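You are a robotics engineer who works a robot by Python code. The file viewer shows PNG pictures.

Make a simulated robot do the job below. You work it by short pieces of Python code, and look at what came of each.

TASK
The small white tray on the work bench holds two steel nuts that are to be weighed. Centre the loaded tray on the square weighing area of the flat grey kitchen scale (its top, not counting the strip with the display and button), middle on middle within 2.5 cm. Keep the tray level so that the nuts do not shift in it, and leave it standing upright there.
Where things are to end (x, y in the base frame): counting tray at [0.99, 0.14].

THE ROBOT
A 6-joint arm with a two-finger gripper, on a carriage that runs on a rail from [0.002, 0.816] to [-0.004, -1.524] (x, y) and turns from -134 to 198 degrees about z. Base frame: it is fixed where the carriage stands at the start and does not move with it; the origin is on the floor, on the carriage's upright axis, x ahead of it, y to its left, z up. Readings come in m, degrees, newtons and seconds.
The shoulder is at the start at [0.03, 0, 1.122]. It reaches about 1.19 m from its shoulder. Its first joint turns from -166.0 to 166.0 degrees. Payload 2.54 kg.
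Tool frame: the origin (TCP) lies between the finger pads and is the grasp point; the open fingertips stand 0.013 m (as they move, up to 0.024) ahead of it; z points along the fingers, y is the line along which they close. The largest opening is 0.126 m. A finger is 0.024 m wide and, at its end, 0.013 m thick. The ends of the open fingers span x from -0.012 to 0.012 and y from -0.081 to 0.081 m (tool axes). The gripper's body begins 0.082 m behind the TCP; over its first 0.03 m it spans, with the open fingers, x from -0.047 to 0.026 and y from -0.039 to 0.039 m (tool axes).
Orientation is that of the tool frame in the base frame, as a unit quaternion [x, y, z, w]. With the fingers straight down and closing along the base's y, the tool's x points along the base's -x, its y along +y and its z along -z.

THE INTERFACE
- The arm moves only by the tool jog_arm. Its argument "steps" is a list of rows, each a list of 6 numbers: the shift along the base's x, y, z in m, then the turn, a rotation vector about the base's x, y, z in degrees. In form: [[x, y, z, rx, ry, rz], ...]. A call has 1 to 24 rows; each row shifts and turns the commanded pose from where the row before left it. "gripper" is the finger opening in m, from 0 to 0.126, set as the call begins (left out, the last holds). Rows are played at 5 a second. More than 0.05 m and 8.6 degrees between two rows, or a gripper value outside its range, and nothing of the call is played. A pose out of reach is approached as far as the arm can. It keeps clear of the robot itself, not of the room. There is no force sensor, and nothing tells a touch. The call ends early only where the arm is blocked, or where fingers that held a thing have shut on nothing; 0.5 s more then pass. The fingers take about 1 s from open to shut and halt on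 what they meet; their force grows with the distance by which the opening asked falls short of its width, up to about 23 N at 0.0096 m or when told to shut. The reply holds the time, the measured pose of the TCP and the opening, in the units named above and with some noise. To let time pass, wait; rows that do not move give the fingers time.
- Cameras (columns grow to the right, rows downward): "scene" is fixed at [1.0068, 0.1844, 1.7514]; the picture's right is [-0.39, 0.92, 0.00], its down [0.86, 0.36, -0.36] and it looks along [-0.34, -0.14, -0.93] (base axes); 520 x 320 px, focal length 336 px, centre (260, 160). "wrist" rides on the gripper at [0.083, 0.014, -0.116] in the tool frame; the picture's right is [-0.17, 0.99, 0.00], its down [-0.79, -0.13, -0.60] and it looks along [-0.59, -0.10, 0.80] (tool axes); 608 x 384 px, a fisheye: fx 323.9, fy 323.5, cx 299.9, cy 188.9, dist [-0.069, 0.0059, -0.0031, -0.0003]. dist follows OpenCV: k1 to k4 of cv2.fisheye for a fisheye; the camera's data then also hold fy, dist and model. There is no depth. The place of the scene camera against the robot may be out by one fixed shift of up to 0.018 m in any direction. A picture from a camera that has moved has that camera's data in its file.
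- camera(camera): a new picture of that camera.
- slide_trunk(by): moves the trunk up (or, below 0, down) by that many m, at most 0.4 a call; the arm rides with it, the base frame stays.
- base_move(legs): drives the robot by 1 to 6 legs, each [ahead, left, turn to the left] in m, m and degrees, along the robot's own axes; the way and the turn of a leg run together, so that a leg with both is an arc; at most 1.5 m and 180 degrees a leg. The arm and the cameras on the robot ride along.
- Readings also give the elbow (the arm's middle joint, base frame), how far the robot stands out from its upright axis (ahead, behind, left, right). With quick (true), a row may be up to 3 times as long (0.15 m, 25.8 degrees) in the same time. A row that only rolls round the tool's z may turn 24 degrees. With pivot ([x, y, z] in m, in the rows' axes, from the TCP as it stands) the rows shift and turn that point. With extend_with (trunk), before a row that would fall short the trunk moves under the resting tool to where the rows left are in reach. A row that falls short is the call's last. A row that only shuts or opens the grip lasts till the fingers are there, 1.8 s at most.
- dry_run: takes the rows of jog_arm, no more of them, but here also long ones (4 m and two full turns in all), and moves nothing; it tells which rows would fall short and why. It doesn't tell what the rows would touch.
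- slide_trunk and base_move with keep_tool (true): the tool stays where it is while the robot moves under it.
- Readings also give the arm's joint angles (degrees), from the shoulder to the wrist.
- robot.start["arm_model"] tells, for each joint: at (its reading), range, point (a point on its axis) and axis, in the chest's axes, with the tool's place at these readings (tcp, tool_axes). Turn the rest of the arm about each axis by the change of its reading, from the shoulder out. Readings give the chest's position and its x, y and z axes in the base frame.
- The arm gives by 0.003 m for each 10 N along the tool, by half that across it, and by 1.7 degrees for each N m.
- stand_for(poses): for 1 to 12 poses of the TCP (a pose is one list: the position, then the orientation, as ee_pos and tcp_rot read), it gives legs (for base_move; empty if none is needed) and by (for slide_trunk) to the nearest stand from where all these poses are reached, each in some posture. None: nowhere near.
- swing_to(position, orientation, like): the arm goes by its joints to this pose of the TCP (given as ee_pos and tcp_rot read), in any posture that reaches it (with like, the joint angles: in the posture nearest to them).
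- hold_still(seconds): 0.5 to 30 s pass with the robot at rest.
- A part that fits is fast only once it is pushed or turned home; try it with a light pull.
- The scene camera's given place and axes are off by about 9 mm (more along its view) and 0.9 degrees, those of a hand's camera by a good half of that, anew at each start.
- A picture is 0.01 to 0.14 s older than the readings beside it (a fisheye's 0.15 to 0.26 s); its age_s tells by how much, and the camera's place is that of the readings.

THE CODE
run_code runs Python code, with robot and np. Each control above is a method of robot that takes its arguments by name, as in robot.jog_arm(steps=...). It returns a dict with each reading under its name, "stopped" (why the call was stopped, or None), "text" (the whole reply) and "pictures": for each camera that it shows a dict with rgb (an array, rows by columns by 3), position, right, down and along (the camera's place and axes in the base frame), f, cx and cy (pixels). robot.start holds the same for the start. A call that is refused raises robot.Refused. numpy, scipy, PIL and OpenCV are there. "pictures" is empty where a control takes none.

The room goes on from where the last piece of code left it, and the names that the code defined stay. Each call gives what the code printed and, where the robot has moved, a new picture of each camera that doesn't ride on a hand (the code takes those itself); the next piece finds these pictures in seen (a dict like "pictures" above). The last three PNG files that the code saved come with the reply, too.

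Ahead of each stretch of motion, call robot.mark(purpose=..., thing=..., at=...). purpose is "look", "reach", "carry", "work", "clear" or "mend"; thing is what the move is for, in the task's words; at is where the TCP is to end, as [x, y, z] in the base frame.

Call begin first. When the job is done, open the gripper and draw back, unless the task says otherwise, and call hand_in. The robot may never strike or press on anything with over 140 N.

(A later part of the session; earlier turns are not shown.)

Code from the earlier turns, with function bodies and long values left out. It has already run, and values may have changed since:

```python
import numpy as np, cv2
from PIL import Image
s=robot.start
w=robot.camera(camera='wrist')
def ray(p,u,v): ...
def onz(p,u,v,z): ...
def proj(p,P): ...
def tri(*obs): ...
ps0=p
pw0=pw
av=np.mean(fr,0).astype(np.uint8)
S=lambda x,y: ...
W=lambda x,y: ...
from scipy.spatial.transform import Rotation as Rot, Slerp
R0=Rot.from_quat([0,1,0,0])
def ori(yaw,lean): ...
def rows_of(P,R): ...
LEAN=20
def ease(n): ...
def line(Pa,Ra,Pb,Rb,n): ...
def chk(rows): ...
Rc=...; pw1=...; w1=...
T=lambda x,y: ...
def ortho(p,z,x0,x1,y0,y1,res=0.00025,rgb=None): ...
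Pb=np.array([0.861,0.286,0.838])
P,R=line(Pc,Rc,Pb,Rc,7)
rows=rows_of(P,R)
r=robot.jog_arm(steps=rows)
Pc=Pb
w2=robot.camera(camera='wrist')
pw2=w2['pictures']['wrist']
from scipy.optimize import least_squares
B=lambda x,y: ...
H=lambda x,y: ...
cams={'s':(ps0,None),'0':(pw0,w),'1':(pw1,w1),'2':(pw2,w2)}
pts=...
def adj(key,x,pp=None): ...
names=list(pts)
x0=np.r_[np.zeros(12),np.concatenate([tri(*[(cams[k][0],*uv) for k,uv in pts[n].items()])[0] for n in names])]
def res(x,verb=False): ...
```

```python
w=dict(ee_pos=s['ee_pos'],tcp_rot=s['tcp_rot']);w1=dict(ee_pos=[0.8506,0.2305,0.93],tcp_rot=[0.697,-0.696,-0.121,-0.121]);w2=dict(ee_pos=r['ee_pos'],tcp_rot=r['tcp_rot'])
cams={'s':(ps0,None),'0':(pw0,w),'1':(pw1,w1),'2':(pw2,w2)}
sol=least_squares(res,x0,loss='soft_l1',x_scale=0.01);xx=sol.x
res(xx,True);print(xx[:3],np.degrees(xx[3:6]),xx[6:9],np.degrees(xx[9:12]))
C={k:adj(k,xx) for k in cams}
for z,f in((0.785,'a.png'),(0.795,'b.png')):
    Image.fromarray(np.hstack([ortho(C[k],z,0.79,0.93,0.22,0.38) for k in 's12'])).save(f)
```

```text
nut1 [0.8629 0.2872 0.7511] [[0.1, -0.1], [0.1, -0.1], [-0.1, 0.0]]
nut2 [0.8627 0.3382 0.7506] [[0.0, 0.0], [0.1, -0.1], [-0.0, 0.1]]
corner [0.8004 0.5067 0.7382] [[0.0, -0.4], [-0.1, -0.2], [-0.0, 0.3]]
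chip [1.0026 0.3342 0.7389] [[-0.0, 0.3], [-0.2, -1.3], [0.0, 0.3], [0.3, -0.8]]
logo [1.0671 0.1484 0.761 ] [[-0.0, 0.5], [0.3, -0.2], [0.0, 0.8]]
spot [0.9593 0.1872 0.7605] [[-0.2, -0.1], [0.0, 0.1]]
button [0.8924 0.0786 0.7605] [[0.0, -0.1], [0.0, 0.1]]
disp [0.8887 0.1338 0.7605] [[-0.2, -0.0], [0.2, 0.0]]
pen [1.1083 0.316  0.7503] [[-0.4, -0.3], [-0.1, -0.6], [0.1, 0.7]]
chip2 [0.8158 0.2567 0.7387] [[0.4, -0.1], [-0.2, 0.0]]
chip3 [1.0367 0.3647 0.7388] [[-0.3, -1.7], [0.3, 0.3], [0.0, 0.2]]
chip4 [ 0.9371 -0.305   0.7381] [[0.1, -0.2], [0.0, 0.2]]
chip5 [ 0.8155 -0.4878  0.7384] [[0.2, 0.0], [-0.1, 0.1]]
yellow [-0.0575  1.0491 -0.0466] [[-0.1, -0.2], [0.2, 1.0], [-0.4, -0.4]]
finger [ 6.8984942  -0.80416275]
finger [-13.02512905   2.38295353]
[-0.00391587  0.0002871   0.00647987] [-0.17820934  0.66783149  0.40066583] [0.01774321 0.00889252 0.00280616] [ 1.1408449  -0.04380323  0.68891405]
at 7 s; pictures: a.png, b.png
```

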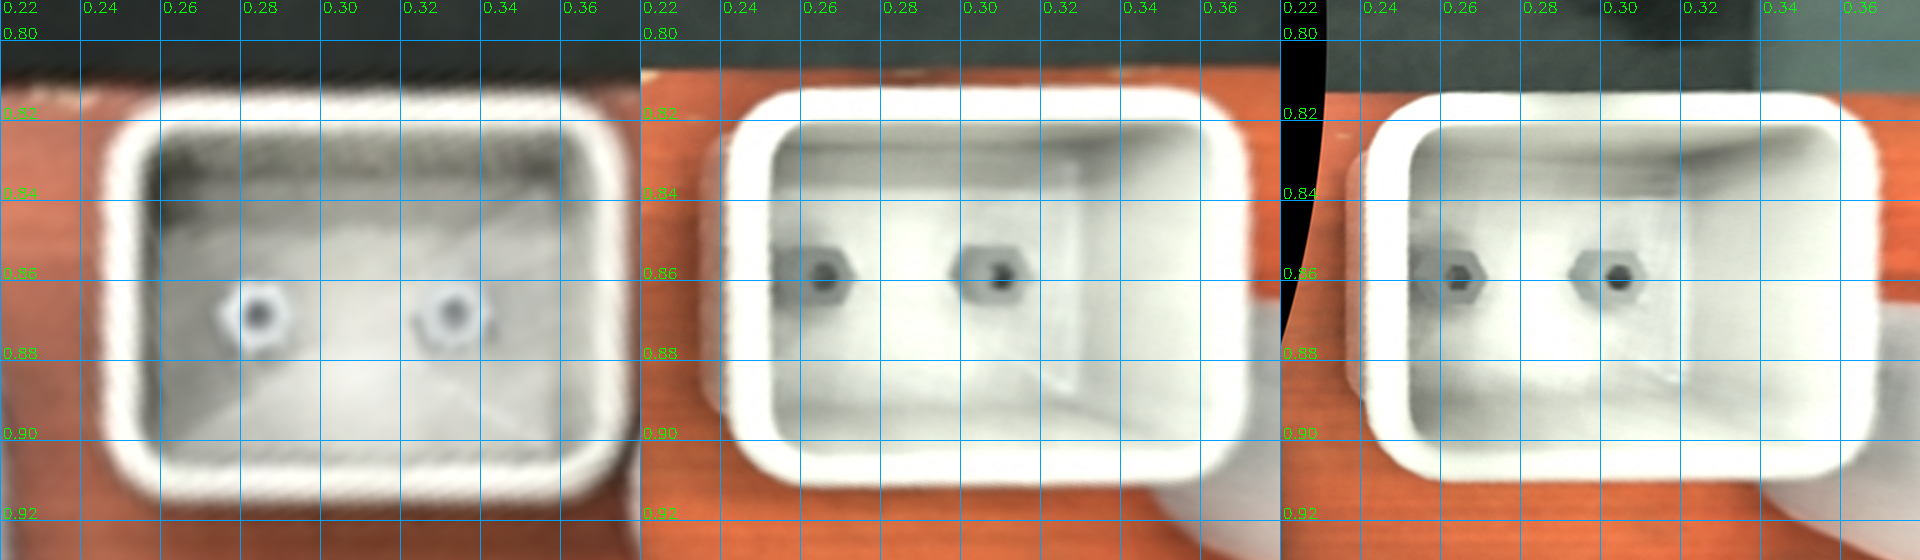

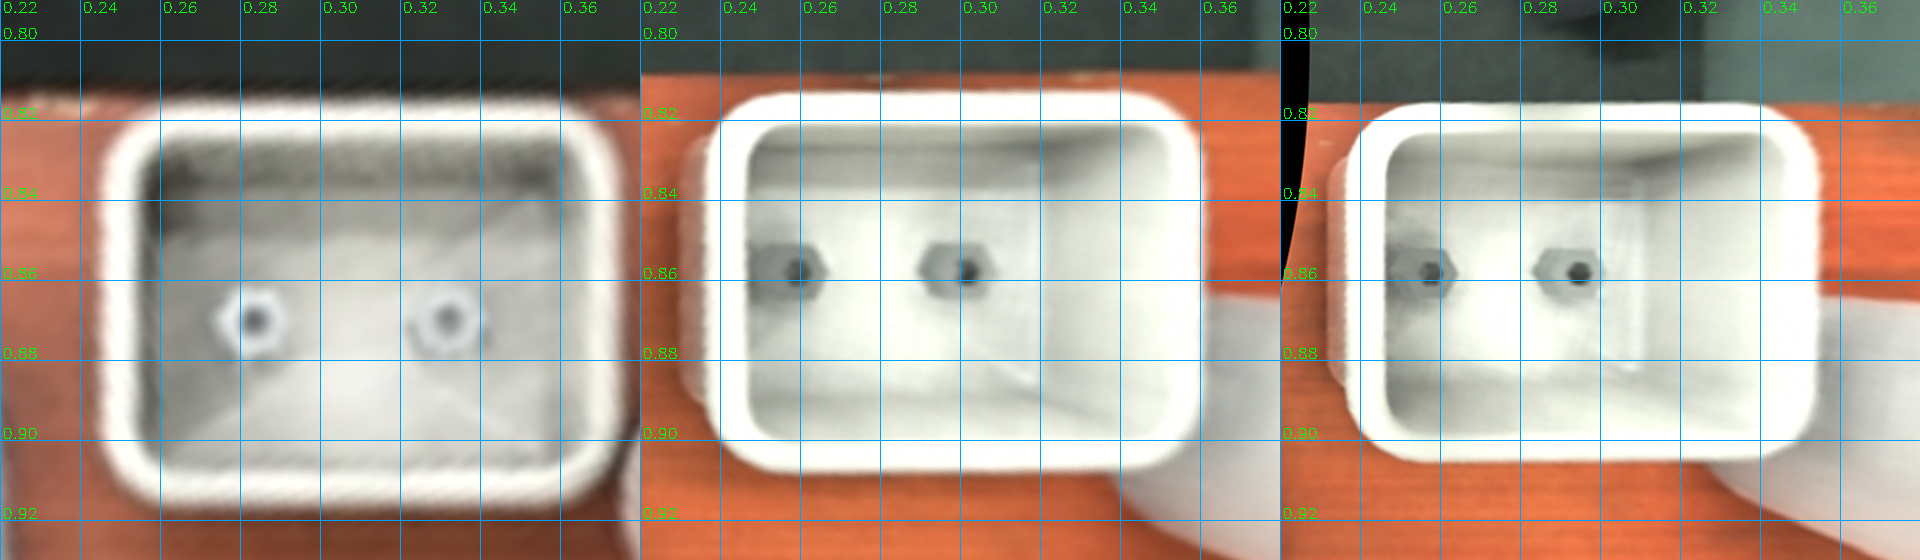

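```python
def rr_sd(q,cx,cy,yaw,a,b,rad):
    c,s_=np.cos(yaw),np.sin(yaw);d=q[:2]-[cx,cy];d=np.abs([c*d[0]+s_*d[1],-s_*d[0]+c*d[1]])-[a-rad,b-rad]
    return np.linalg.norm(np.maximum(d,0))+min(max(d),0)-rad
# outer silhouettes (top edge visible: far side in y and the two x sides), and inner edge on near side
outer={'1':[(700,322),(730,395),(1037,250),(1043,350),(880,456),(960,445)],'2':[(610,375),(680,503),(1147,250),(1143,440),(880,586),(1020,566)]}
inner={'1':[(770,174),(900,151)],'2':[(720,181),(940,139)]}
def res2(x,verb=False,fw=2):
    C={k:adj(k,x) for k in cams};o=[x[0:3]/0.003,x[3:6]/np.radians(0.35),x[6:9]/0.011,x[9:12]/np.radians(0.6)]
    X={n:x[12+3*i:15+3*i] for i,n in enumerate(names)}
    for n in names:
        e=[proj(C[k],X[n])[0]-uv for k,uv in pts[n].items()]
        o+=[v/0.6 for v in e]
        if verb:print(n,X[n].round(4),np.round(e,1).tolist())
    zz=np.array([X[n][2] for n in('corner','chip','chip2','chip3','chip4','chip5')]);o.append((zz-zz.mean())/0.001)
    zz=np.array([X[n][2] for n in('logo','spot','button','disp')]);o.append((zz-zz.mean())/0.001)
    o.append([(X['yellow'][2]-0.025)/0.02])
    Rt=Rot.from_quat(w2['tcp_rot'])
    for sg,uv in((-1,T(468,523)),(1,T(1328,390))):
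        e=proj(C['2'],np.array(w2['ee_pos'])+Rt.apply([0.011,sg*0.068,0.013]))[0]-uv
        o.append(e/fw)
        if verb:print('finger',e)
    cx,cy,yaw,a,b,z=x[-6:]
    for k in '12':
        o.append([rr_sd(onz(C[k],*T(*uv),z),cx,cy,yaw,a,b,0.017)/0.0007 for uv in outer[k]])
        o.append([rr_sd(onz(C[k],*T(*uv),z),cx,cy,yaw,a-0.008,b-0.008,0.009)/0.0007 for uv in inner[k]])
    o.append([rr_sd(onz(C['s'],*S(*uv),z),cx,cy,yaw,a+.001,b+.001,0.017)/0.0015 for uv in [(330,120),(620,243),(180,450),(490,592),(215,165),(142,360),(655,330),(590,540)]])
    return np.concatenate(o)
for fw in (100,4):
    sol=least_squares(res2,np.r_[xx,0.862,0.31,0,0.05,0.066,0.782],x_scale=0.01,kwargs=dict(fw=fw));x2=sol.x
    res2(x2,True);print(sol.cost,x2[:3].round(4),np.degrees(x2[3:6]).round(2),x2[6:9].round(4),np.degrees(x2[9:12]).round(2));print('tray',x2[-6:].round(4))
C={k:adj(k,x2) for k in cams}
zs=x2[12+3*names.index('logo')+2]
Image.fromarray(ortho(C['s'],zs,0.83,1.12,0.02,0.27,rgb=av)).save('a.png')
```

```text
nut1 [0.865  0.2831 0.7552] [[0.0, -0.0], [0.3, 0.0], [-0.2, -0.0]]
nut2 [0.8651 0.334  0.755 ] [[-0.0, 0.0], [0.3, -0.0], [-0.2, 0.0]]
corner [0.8041 0.5022 0.743 ] [[0.1, -0.4], [0.0, -0.2], [-0.2, 0.2]]
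chip [1.0054 0.3293 0.7434] [[-0.2, 0.4], [-0.1, -0.9], [-0.1, 0.6], [0.4, -0.7]]
logo [1.0685 0.1427 0.7652] [[-0.3, 0.4], [0.5, -0.1], [-0.0, 0.7]]
spot [0.9611 0.1822 0.7648] [[-0.5, -0.1], [0.1, 0.1]]
button [0.8934 0.0744 0.7648] [[-0.0, -0.0], [0.0, 0.0]]
disp [0.89   0.1297 0.7648] [[-0.3, 0.0], [0.3, -0.0]]
pen [1.1118 0.3105 0.7538] [[-0.5, -0.3], [-0.1, -0.6], [0.1, 0.6]]
chip2 [0.8177 0.2526 0.7433] [[0.6, -0.0], [-0.4, 0.0]]
chip3 [1.0397 0.3597 0.7432] [[-0.2, -1.2], [0.3, 0.9], [-0.1, 0.4]]
chip4 [ 0.936  -0.3108  0.7428] [[0.3, -0.2], [-0.1, 0.4]]
chip5 [ 0.8132 -0.4936  0.743 ] [[0.5, 0.2], [-0.3, 0.3]]
yellow [-0.0187  1.0179 -0.0052] [[-0.4, -0.4], [-0.0, 0.9], [-0.2, -0.3]]
finger [ 7.40618829 -1.40787367]
finger [-2.85593128 -0.86128044]
27.797173556627527 [-0.0016 -0.0012  0.0005] [-0.11  0.7   0.79] [0.0133 0.0123 0.008 ] [ 0.68 -0.39  0.44]
tray [ 0.865   0.3083 -0.0057  0.0515  0.0654  0.7845]
nut1 [0.8642 0.2844 0.7534] [[0.0, -0.1], [0.3, -0.0], [-0.2, 0.0]]
nut2 [0.8642 0.3353 0.7532] [[-0.0, 0.0], [0.2, -0.0], [-0.2, 0.0]]
corner [0.8029 0.5034 0.7412] [[0.1, -0.4], [-0.0, -0.2], [-0.1, 0.2]]
chip [1.0045 0.3308 0.7416] [[-0.2, 0.4], [-0.1, -0.9], [-0.1, 0.6], [0.4, -0.7]]
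logo [1.068  0.1444 0.7634] [[-0.3, 0.4], [0.5, -0.1], [-0.0, 0.7]]
spot [0.9604 0.1836 0.763 ] [[-0.4, -0.1], [0.1, 0.1]]
button [0.893  0.0757 0.7631] [[-0.0, -0.0], [0.1, 0.0]]
disp [0.8895 0.131  0.763 ] [[-0.3, 0.0], [0.3, -0.0]]
pen [1.1109 0.3123 0.7521] [[-0.5, -0.3], [-0.1, -0.6], [0.1, 0.6]]
chip2 [0.8169 0.2538 0.7415] [[0.6, -0.0], [-0.4, 0.0]]
chip3 [1.0388 0.3613 0.7415] [[-0.2, -1.2], [0.3, 0.9], [-0.1, 0.4]]
chip4 [ 0.9362 -0.3091  0.741 ] [[0.3, -0.2], [-0.1, 0.4]]
chip5 [ 0.8137 -0.492   0.7413] [[0.5, 0.2], [-0.3, 0.3]]
yellow [-0.0208  1.0182 -0.0079] [[-0.5, -0.4], [-0.0, 0.9], [-0.2, -0.3]]
finger [ 4.12877012 -0.01606632]
finger [-2.82675081  0.33003759]
28.997984634336856 [-0.0022 -0.0004  0.0026] [-0.11  0.7   0.7 ] [0.0122 0.0134 0.0062] [ 0.71 -0.41  0.53]
tray [ 0.8641  0.3096 -0.0039  0.0515  0.0654  0.7828]
at 7 s; pictures: a.png
```

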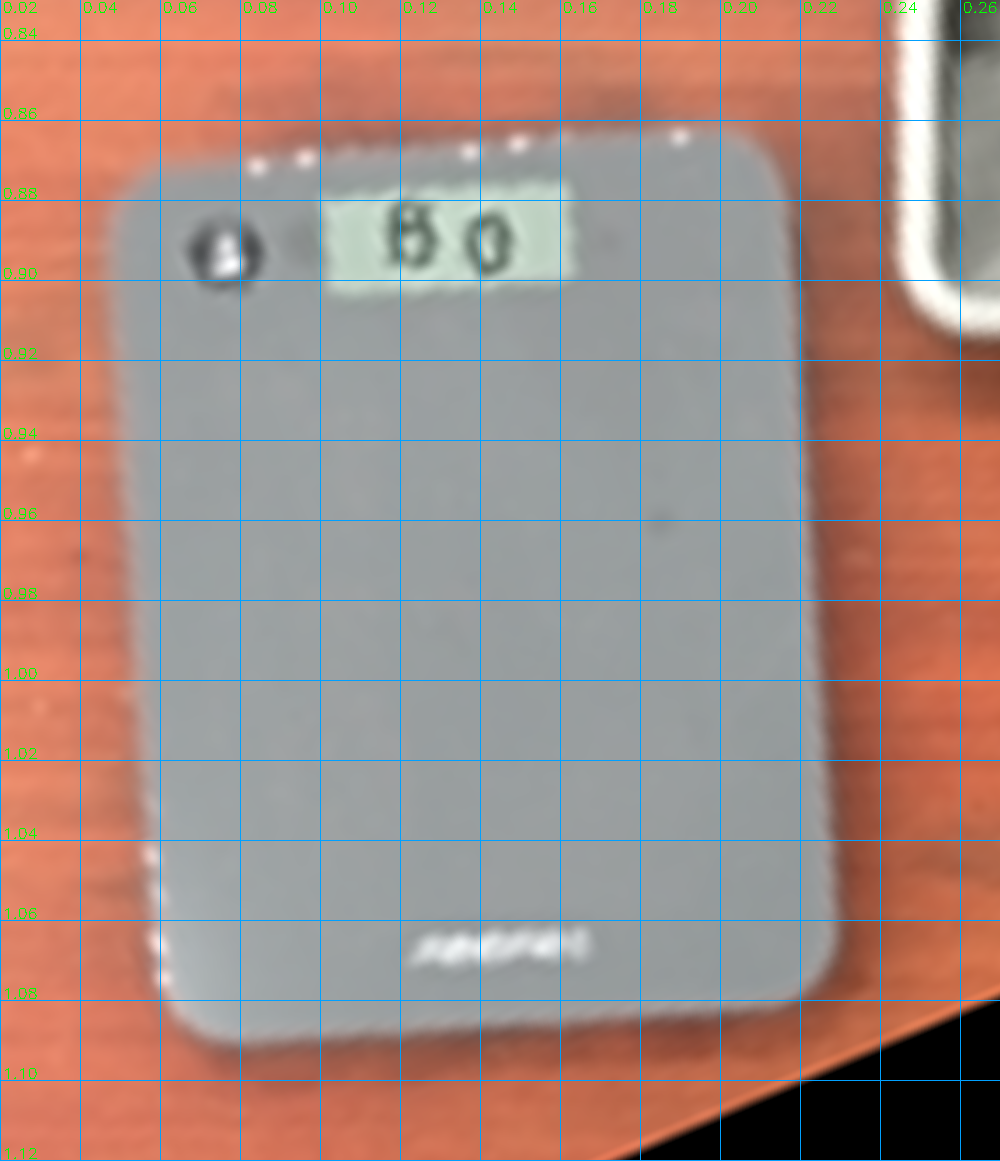

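```python
Pb=np.array([0.863,0.3105,0.7765])
P,R=line(Pc,Rc,Pb,Rc,7)
rows=rows_of(P,R);chk(rows)
robot.mark(purpose='reach',thing='small white tray',at=[0.864,0.3105,0.777])
r=robot.jog_arm(steps=rows);print(r['text'])
Pc=Pb
pw3=robot.camera(camera='wrist')['pictures']['wrist'];w3=r
Image.fromarray(pw3['rgb']).resize((1824,1152),Image.BICUBIC).save('c.png')
C3=adj(None,x2,(pw3,w3))
Image.fromarray(np.hstack([ortho(q,0.783,0.77,0.95,0.22,0.39) for q in (C['2'],C3)])).save('b.png')
```

```text
rows 7 max 0.0141 0.0
time: 8.4
ee_pos: [0.8624, 0.3106, 0.7768]
tcp_rot: [0.697, -0.696, -0.121, -0.122]
opening: 0.1245
joint angles: [-15.5, 74.4, 0.0, 126.1, 19.0, 84.8, -75.4]
elbow: [0.4453, 0.1139, 1.2442]
joints allow a turn about the tool's z of: [240.0, -90.0]
trunk travel left (down, up): [-0.342, 0.148]
robot x, y, heading: [-0.0002, -0.0007, 0.0]
stands out: [0.944, 0.238, 1.046, 1.754]
chest position: [-0.0007, 0.0002, 1.1212]
chest axes: [[1.0, 0.0, 0.0], [0.0, 1.0, 0.0], [0.0, 0.0, 1.0]]
at 8 s; pictures: scene, c.png, b.png
```

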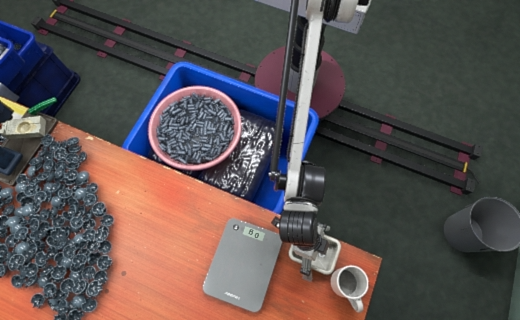

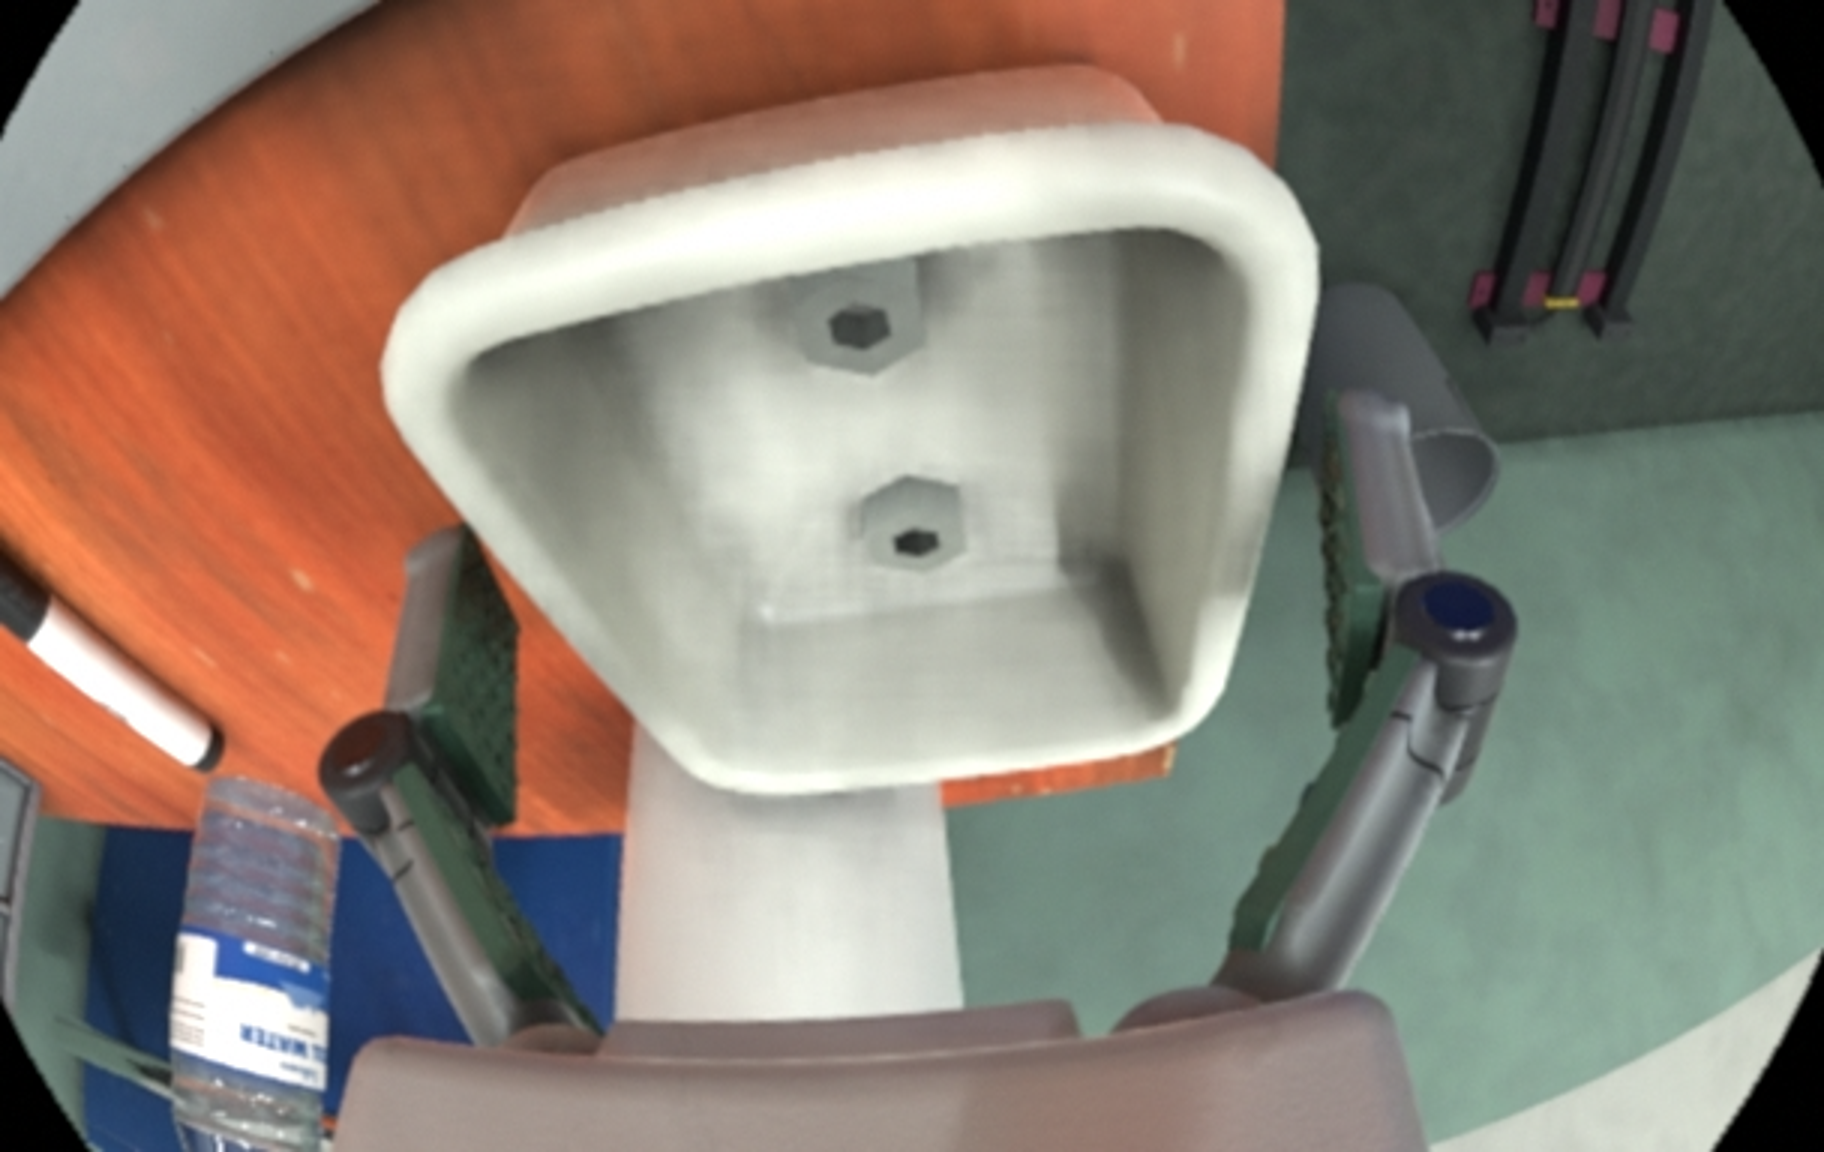

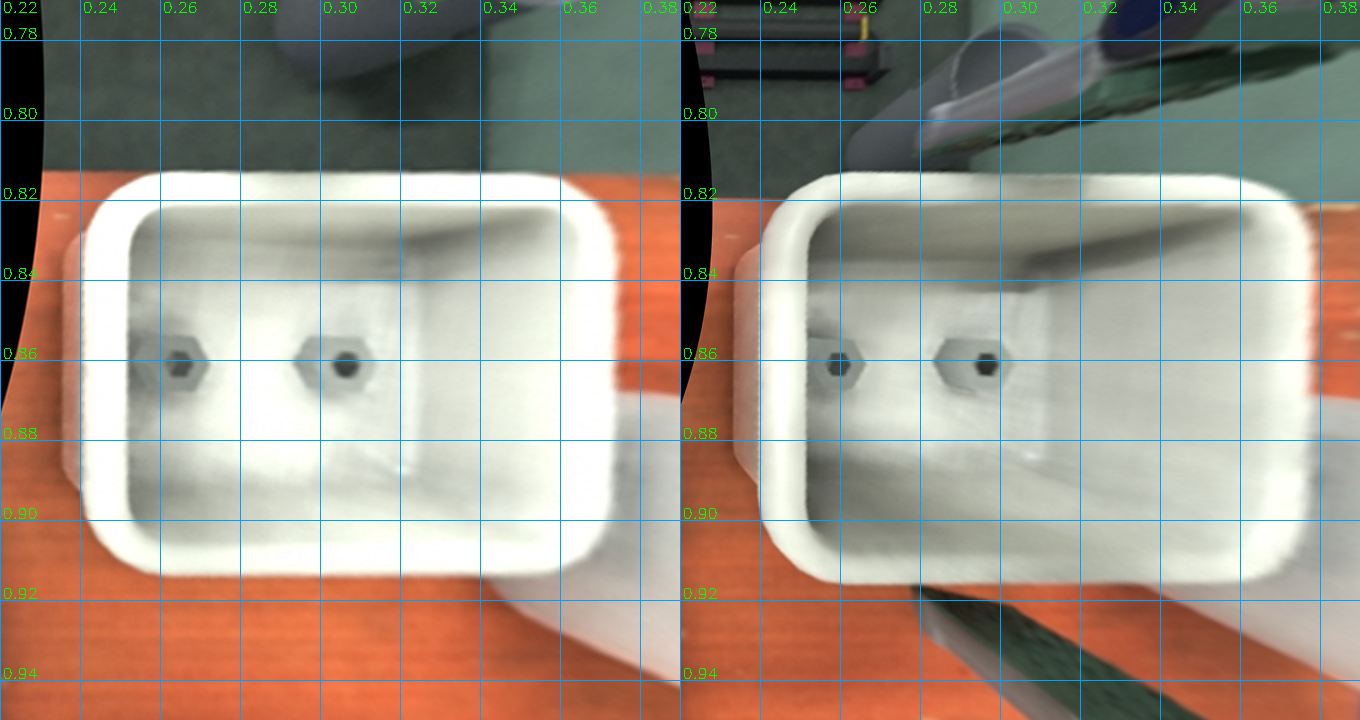

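```python
r=robot.jog_arm(steps=[[0.001,0,0,0,0,0],[0,0,0,0,0,0],[0,0,0,0,0,0]],gripper=0.090);print(r['text'])
Pc=Pc+[0.001,0,0]
pw4=robot.camera(camera='wrist')['pictures']['wrist'];w4=r
Image.fromarray(pw4['rgb']).resize((1824,1152),Image.BICUBIC).save('c.png')
C4=adj(None,x2,(pw4,w4))
Image.fromarray(np.hstack([ortho(q,0.783,0.77,0.95,0.22,0.39) for q in (C3,C4)])).save('b.png')
```

```text
time: 9.6
ee_pos: [0.864, 0.3102, 0.7753]
tcp_rot: [0.697, -0.696, -0.121, -0.122]
opening: 0.1025
joint angles: [-15.6, 74.5, 0.0, 125.9, 19.0, 84.8, -75.4]
elbow: [0.444, 0.1154, 1.241]
joints allow a turn about the tool's z of: [240.0, -90.0]
trunk travel left (down, up): [-0.342, 0.148]
robot x, y, heading: [-0.0002, -0.0007, 0.0]
stands out: [0.932, 0.238, 1.046, 1.754]
chest position: [-0.0007, 0.0002, 1.1212]
chest axes: [[1.0, 0.0, 0.0], [0.0, 1.0, 0.0], [0.0, 0.0, 1.0]]
at 10 s; pictures: scene, c.png, b.png
```

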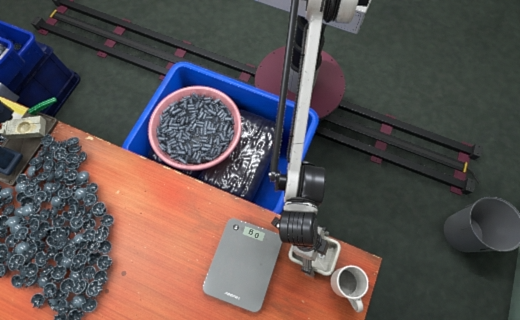

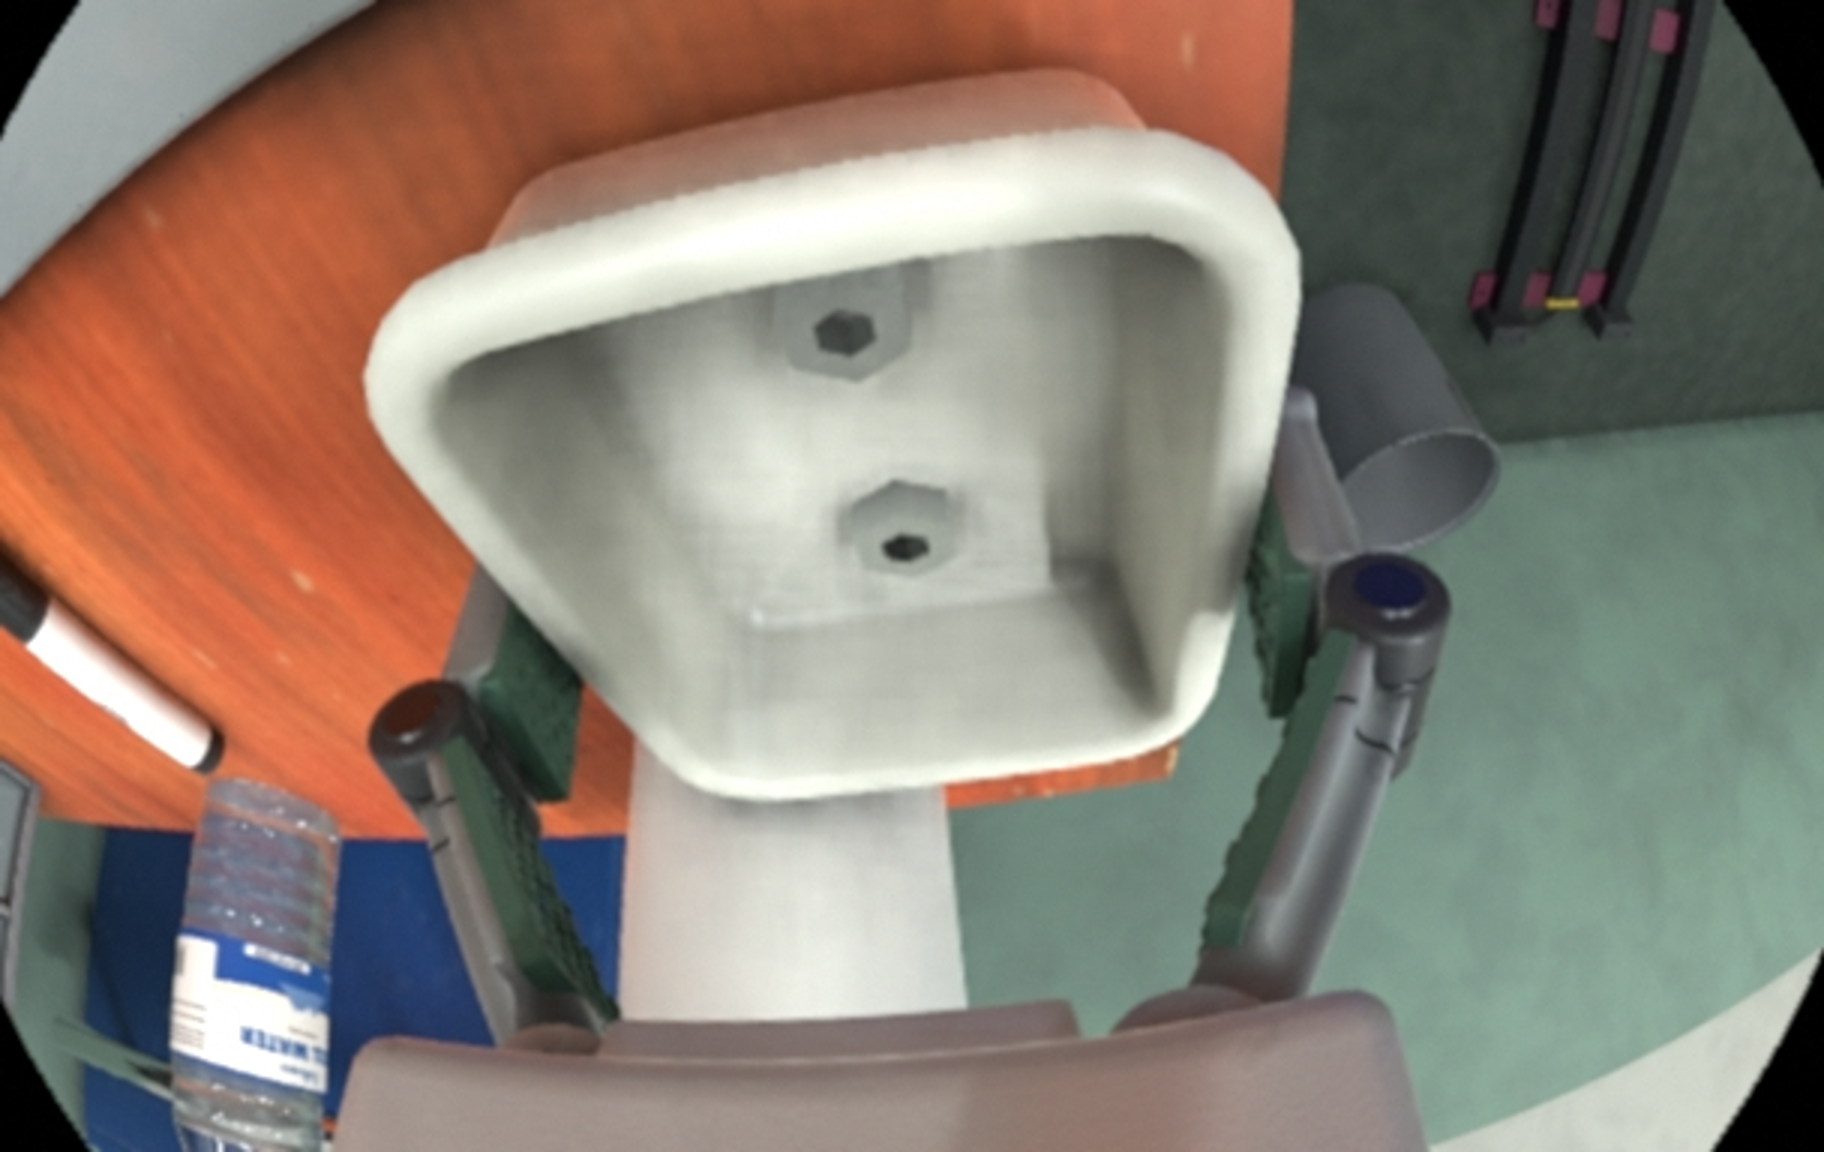

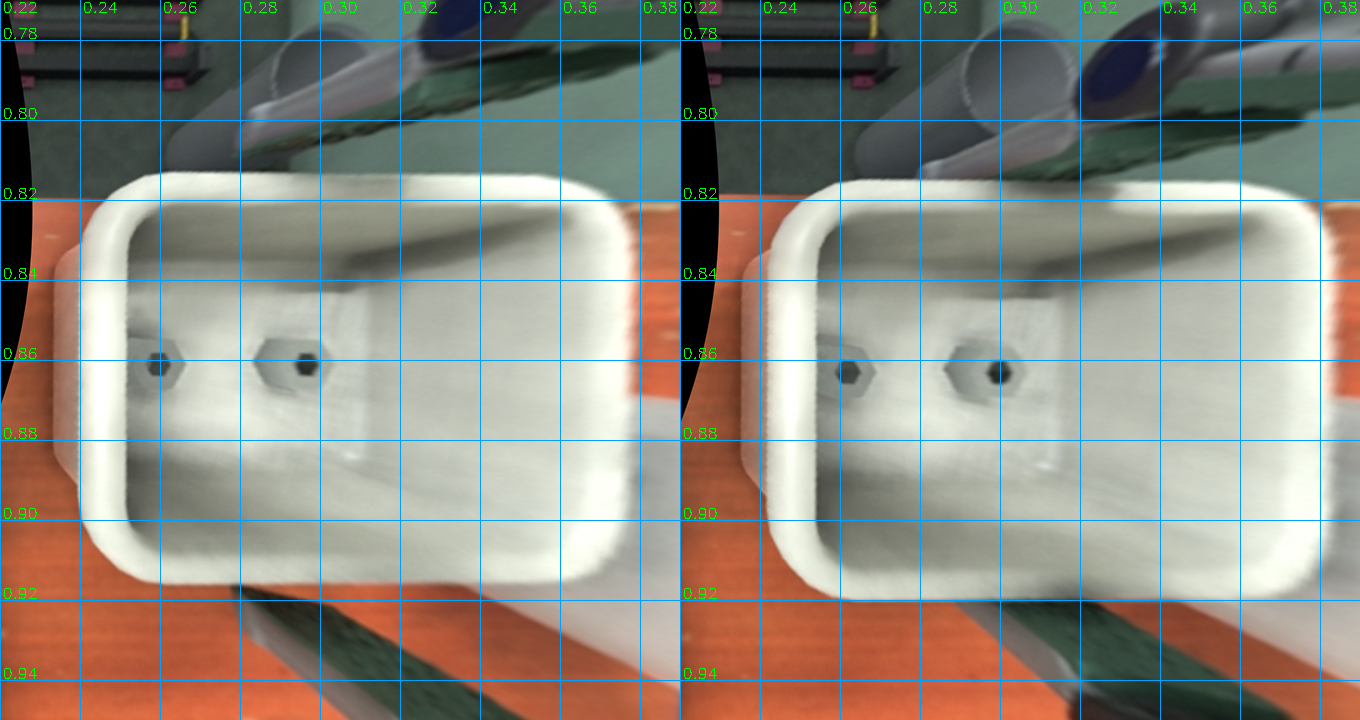

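```python
Pg=Pc.copy()
Pe=np.array([0.994,0.140,0.818])
cp=[Pc,Pc+[0,-0.003,0.05],Pc+[0,-0.03,0.085],np.array([0.99,0.145,0.865]),Pe]
from math import comb
u=ease(24)
P=[sum(comb(4,i)*k**i*(1-k)**(4-i)*cp[i] for i in range(5)) for k in u]
t=np.clip((np.linspace(0,1,25)-0.2)/0.76,0,1);yw=90-86*t*t*(3-2*t)
R=[ori(a,LEAN) for a in yw]
rows=rows_of(P,R);chk(rows)
print(np.c_[np.array(P),yw].round(3)[::2])
print('max acc',np.linalg.norm(np.diff(P,2,axis=0),axis=1).max()*25)
d=robot.dry_run(steps=rows)['text'];print(d)
d2=robot.dry_run(steps=rows_of([Pc,P[12],Pe,Pe-[0,0,0.025]],[Rc,R[12],R[-1],R[-1]]))['text'];print(d2)
if 'every row' in d and 'every row' in d2:
    robot.mark(purpose='carry',thing='small white tray',at=[0.994,0.14,0.798])
    r=robot.jog_arm(steps=rows);print(r['text'])
    Pc,Rc=Pe,R[-1]
    pw5=robot.camera(camera='wrist')['pictures']['wrist'];w5=r
    Image.fromarray(pw5['rgb']).resize((1824,1152),Image.BICUBIC).save('c.png')
    C5=adj(None,x2,(pw5,w5))
    sc=robot.camera(camera='scene')['pictures']['scene']['rgb']
    Image.fromarray(np.hstack([ortho(C['s'],0.763,0.84,1.11,0.03,0.25,0.0003,rgb=av),ortho(C5,0.763,0.84,1.11,0.03,0.25,0.0003),ortho(C['s'],0.824,0.84,1.11,0.03,0.25,0.0003,rgb=sc)])).save('b.png')
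```

```text
rows 24 max 0.0214 7.05
[[ 0.864  0.31   0.776 90.   ]
 [ 0.864  0.31   0.78  90.   ]
 [ 0.864  0.309  0.791 90.   ]
 [ 0.866  0.304  0.805 88.932]
 [ 0.871  0.293  0.821 82.988]
 [ 0.883  0.274  0.835 73.016]
 [ 0.904  0.246  0.846 60.378]
 [ 0.93   0.214  0.85  46.434]
 [ 0.956  0.183  0.848 32.545]
 [ 0.977  0.159  0.84  20.07 ]
 [ 0.989  0.145  0.83  10.37 ]
 [ 0.993  0.141  0.822  4.807]
 [ 0.994  0.14   0.818  4.   ]]
max acc 0.0902341310886788
every row is in reach
every row is in reach
time: 12.2
ee_pos: [0.8864, 0.2714, 0.8372]
tcp_rot: [-0.574, 0.8, 0.101, 0.138]
opening: 0.0884
joint angles: [-13.2, 67.5, 0.0, 124.4, 16.9, 79.8, -59.5]
elbow: [0.4325, 0.0943, 1.2935]
joints allow a turn about the tool's z of: [230.0, -110.0]
trunk travel left (down, up): [-0.342, 0.148]
robot x, y, heading: [-0.0002, -0.0007, 0.0]
stands out: [0.948, 0.238, 1.046, 1.754]
chest position: [-0.0007, 0.0002, 1.1212]
chest axes: [[1.0, 0.0, 0.0], [0.0, 1.0, 0.0], [0.0, 0.0, 1.0]]
stopped in row 11: the held thing left the tool; the commanded pose is now the measured one
at 12 s; pictures: scene, c.png
```

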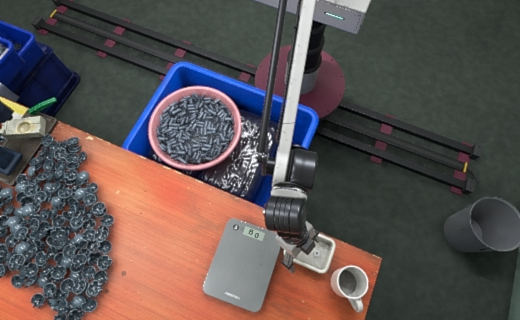

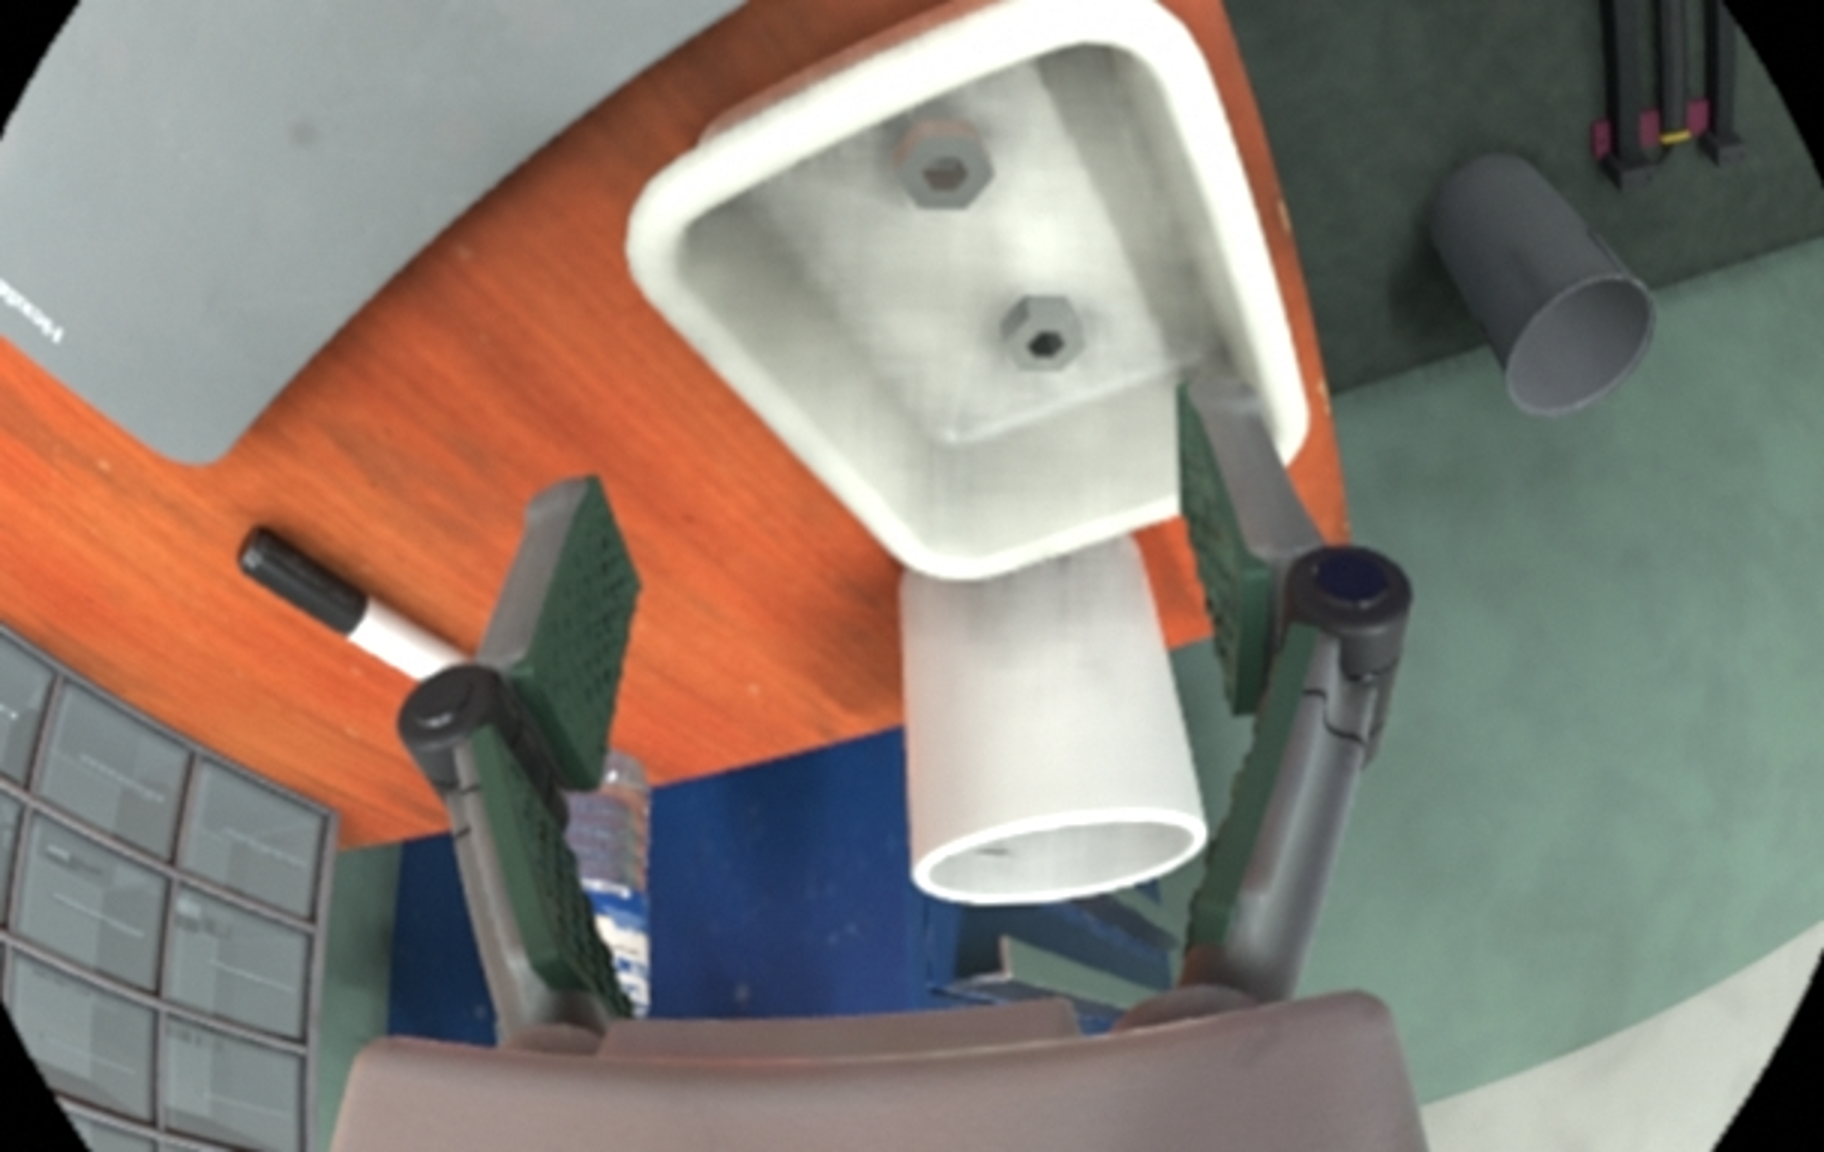

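```python
Pc=np.array(r['ee_pos']);Rc=Rot.from_quat(r['tcp_rot'])
Image.fromarray(np.vstack([np.hstack([ortho(q,z,0.79,0.95,0.21,0.39) for q in (C['2'],C5)]) for z in (0.783,0.7533)])).save('b.png')
def tool_ray(Cq,wq,u,v):
    o,d=ray(Cq,u,v);Rt=Rot.from_quat(wq['tcp_rot']);return Rt.inv().apply(o-np.array(wq['ee_pos'])),Rt.inv().apply(d)
def sym(Cq,wq,a,b):
    o1,d1=tool_ray(Cq,wq,*T(*a));o2,d2=tool_ray(Cq,wq,*T(*b))
    out=[]
    for x in (0.012,0.018,0.024):
        out.append(((o1+d1*(x-o1[0])/d1[0]).round(4)[1:].tolist(),(o2+d2*(x-o2[0])/d2[0]).round(4)[1:].tolist()))
    return out
def pair(Cq,wq,a,b):
    # two corners mirrored in tool x
    o1,d1=tool_ray(Cq,wq,*T(*a));o2,d2=tool_ray(Cq,wq,*T(*b));m=np.array([-1,1,1]);o2=o2*m;d2=d2*m
    t=np.linalg.lstsq(np.c_[d1,-d2],o2-o1,rcond=None)[0];return (o1+d1*t[0]).round(4),(o2+d2*t[1]).round(4)
print('0.088 tip',sym(C5,w5,(595,477),(1178,385)));print('0.088 base',sym(C5,w5,(530,675),(1243,570)))
print('0.125 tip',sym(C3,w3,(468,523),(1328,390)));print('0.125 base',sym(C3,w3,(442,706),(1350,588)))
print('0.1025 base',sym(C4,w4,(497,678),(1284,572)))
print(pair(C5,w5,(595,477),(641,585)),pair(C5,w5,(530,675),(598,790)))
print(pair(C3,w3,(468,523),(520,630)),pair(C3,w3,(442,706),(514,822)))
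Image.fromarray(np.vstack([q['rgb'][110:360,90:520] for q in (pw3,pw4,pw5)])).resize((1290,2250),Image.BICUBIC).save('c.png')
```

```text
0.088 tip [([-0.0508, 0.0209], [0.0448, 0.0201]), ([-0.0452, 0.0092], [0.0421, 0.0085]), ([-0.0395, -0.0025], [0.0393, -0.0032])]
0.088 base [([-0.0463, -0.0288], [0.0409, -0.0276]), ([-0.0411, -0.0361], [0.0385, -0.0351]), ([-0.0358, -0.0435], [0.0361, -0.0426])]
0.125 tip [([-0.0749, 0.0144], [0.0665, 0.0137]), ([-0.0672, 0.0032], [0.0617, 0.0026]), ([-0.0596, -0.0079], [0.0569, -0.0085])]
0.125 base [([-0.06, -0.0323], [0.0508, -0.0331]), ([-0.0537, -0.0394], [0.0473, -0.0401]), ([-0.0474, -0.0464], [0.0439, -0.0471])]
0.1025 base [([-0.0494, -0.0323], [0.0441, -0.033]), ([-0.0438, -0.0398], [0.0413, -0.0404]), ([-0.0381, -0.0472], [0.0385, -0.0478])]
(array([ 0.0116, -0.0512,  0.0216]), array([ 0.0116, -0.0507,  0.0218])) (array([ 0.0113, -0.047 , -0.0279]), array([ 0.0113, -0.0466, -0.0276]))
(array([ 0.0119, -0.075 ,  0.0146]), array([ 0.0119, -0.0749,  0.0147])) (array([ 0.0115, -0.0605, -0.0317]), array([ 0.0115, -0.0607, -0.0319]))
at 12 s; pictures: b.png
```

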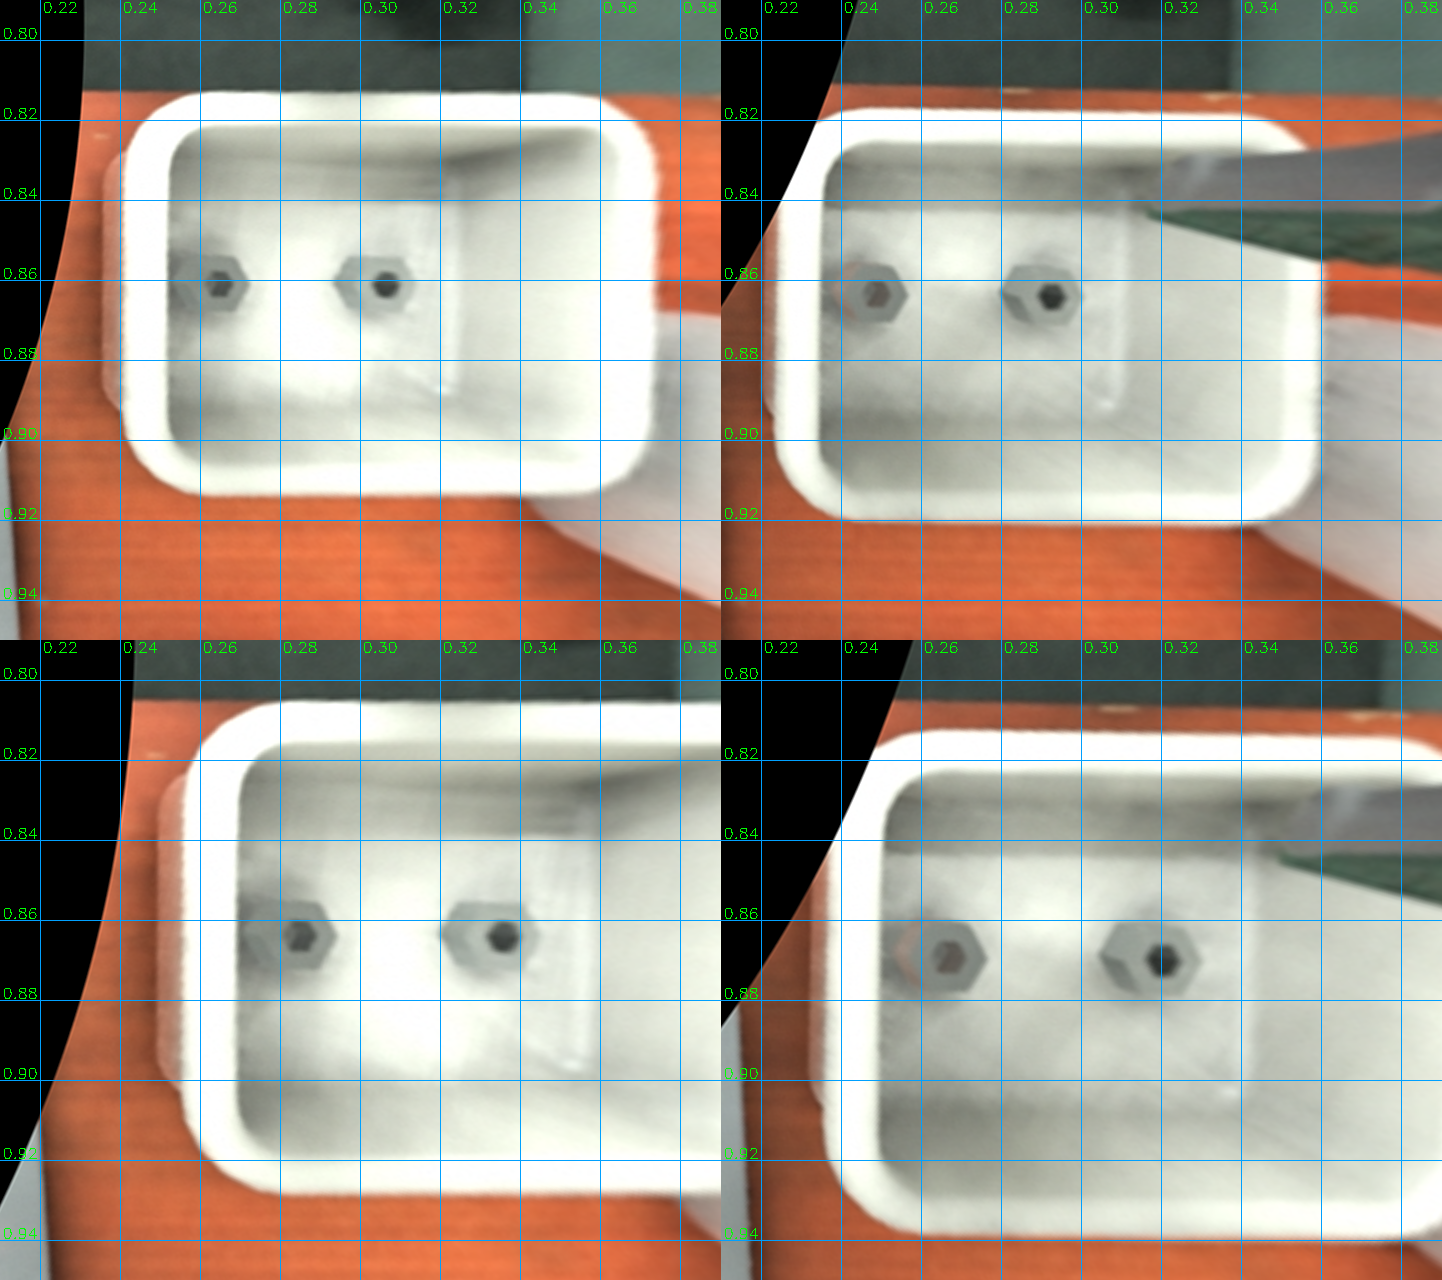

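```python
def ori2(lean,yaw=0): return Rot.from_euler('z',yaw,degrees=True)*Rot.from_euler('y',-lean,degrees=True)*Rot.from_euler('z',90,degrees=True)*R0
Pb=np.array([0.806,0.294,0.822]);Rb=ori2(22)
cp=[Pc,np.array([0.82,0.29,0.84]),Pb]
u=ease(9);P=[(1-k)**2*cp[0]+2*k*(1-k)*cp[1]+k*k*cp[2] for k in u]
_,R=line(Pc,Rc,Pb,Rb,9)
rows=rows_of(P,R);chk(rows)
d=robot.dry_run(steps=rows)['text'];print(d)
for L in (10,30):
    print(robot.dry_run(steps=rows_of([Pc,Pb,np.array([0.82,0.294,0.775]),np.array([0.85,0.25,0.83]),np.array([0.95,0.14,0.795])],[Rc,Rb]+[ori2(L)]*3))['text'])
if 'every row' in d:
    robot.mark(purpose='mend',thing='small white tray',at=[0.82,0.294,0.78])
    r=robot.jog_arm(steps=rows,gripper=0.026);print(r['text'])
    Pc,Rc=Pb,Rb
    pw6=robot.camera(camera='wrist')['pictures']['wrist'];w6=r
    Image.fromarray(pw6['rgb']).resize((1824,1152),Image.BICUBIC).save('c.png')
```

```text
rows 9 max 0.016 5.44
every row is in reach
every row is in reach
every row is in reach
time: 14.6
ee_pos: [0.8061, 0.293, 0.8217]
tcp_rot: [0.694, -0.694, 0.135, -0.135]
opening: 0.0245
joint angles: [-23.1, 58.4, 0.0, 139.8, -9.0, 69.7, -65.4]
elbow: [0.3805, 0.149, 1.3553]
joints allow a turn about the tool's z of: [230.0, -100.0]
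trunk travel left (down, up): [-0.342, 0.148]
robot x, y, heading: [-0.0002, -0.0007, 0.0]
stands out: [0.839, 0.238, 1.046, 1.754]
chest position: [-0.0007, 0.0002, 1.1212]
chest axes: [[1.0, 0.0, 0.0], [0.0, 1.0, 0.0], [0.0, 0.0, 1.0]]
at 15 s; pictures: scene, c.png
```

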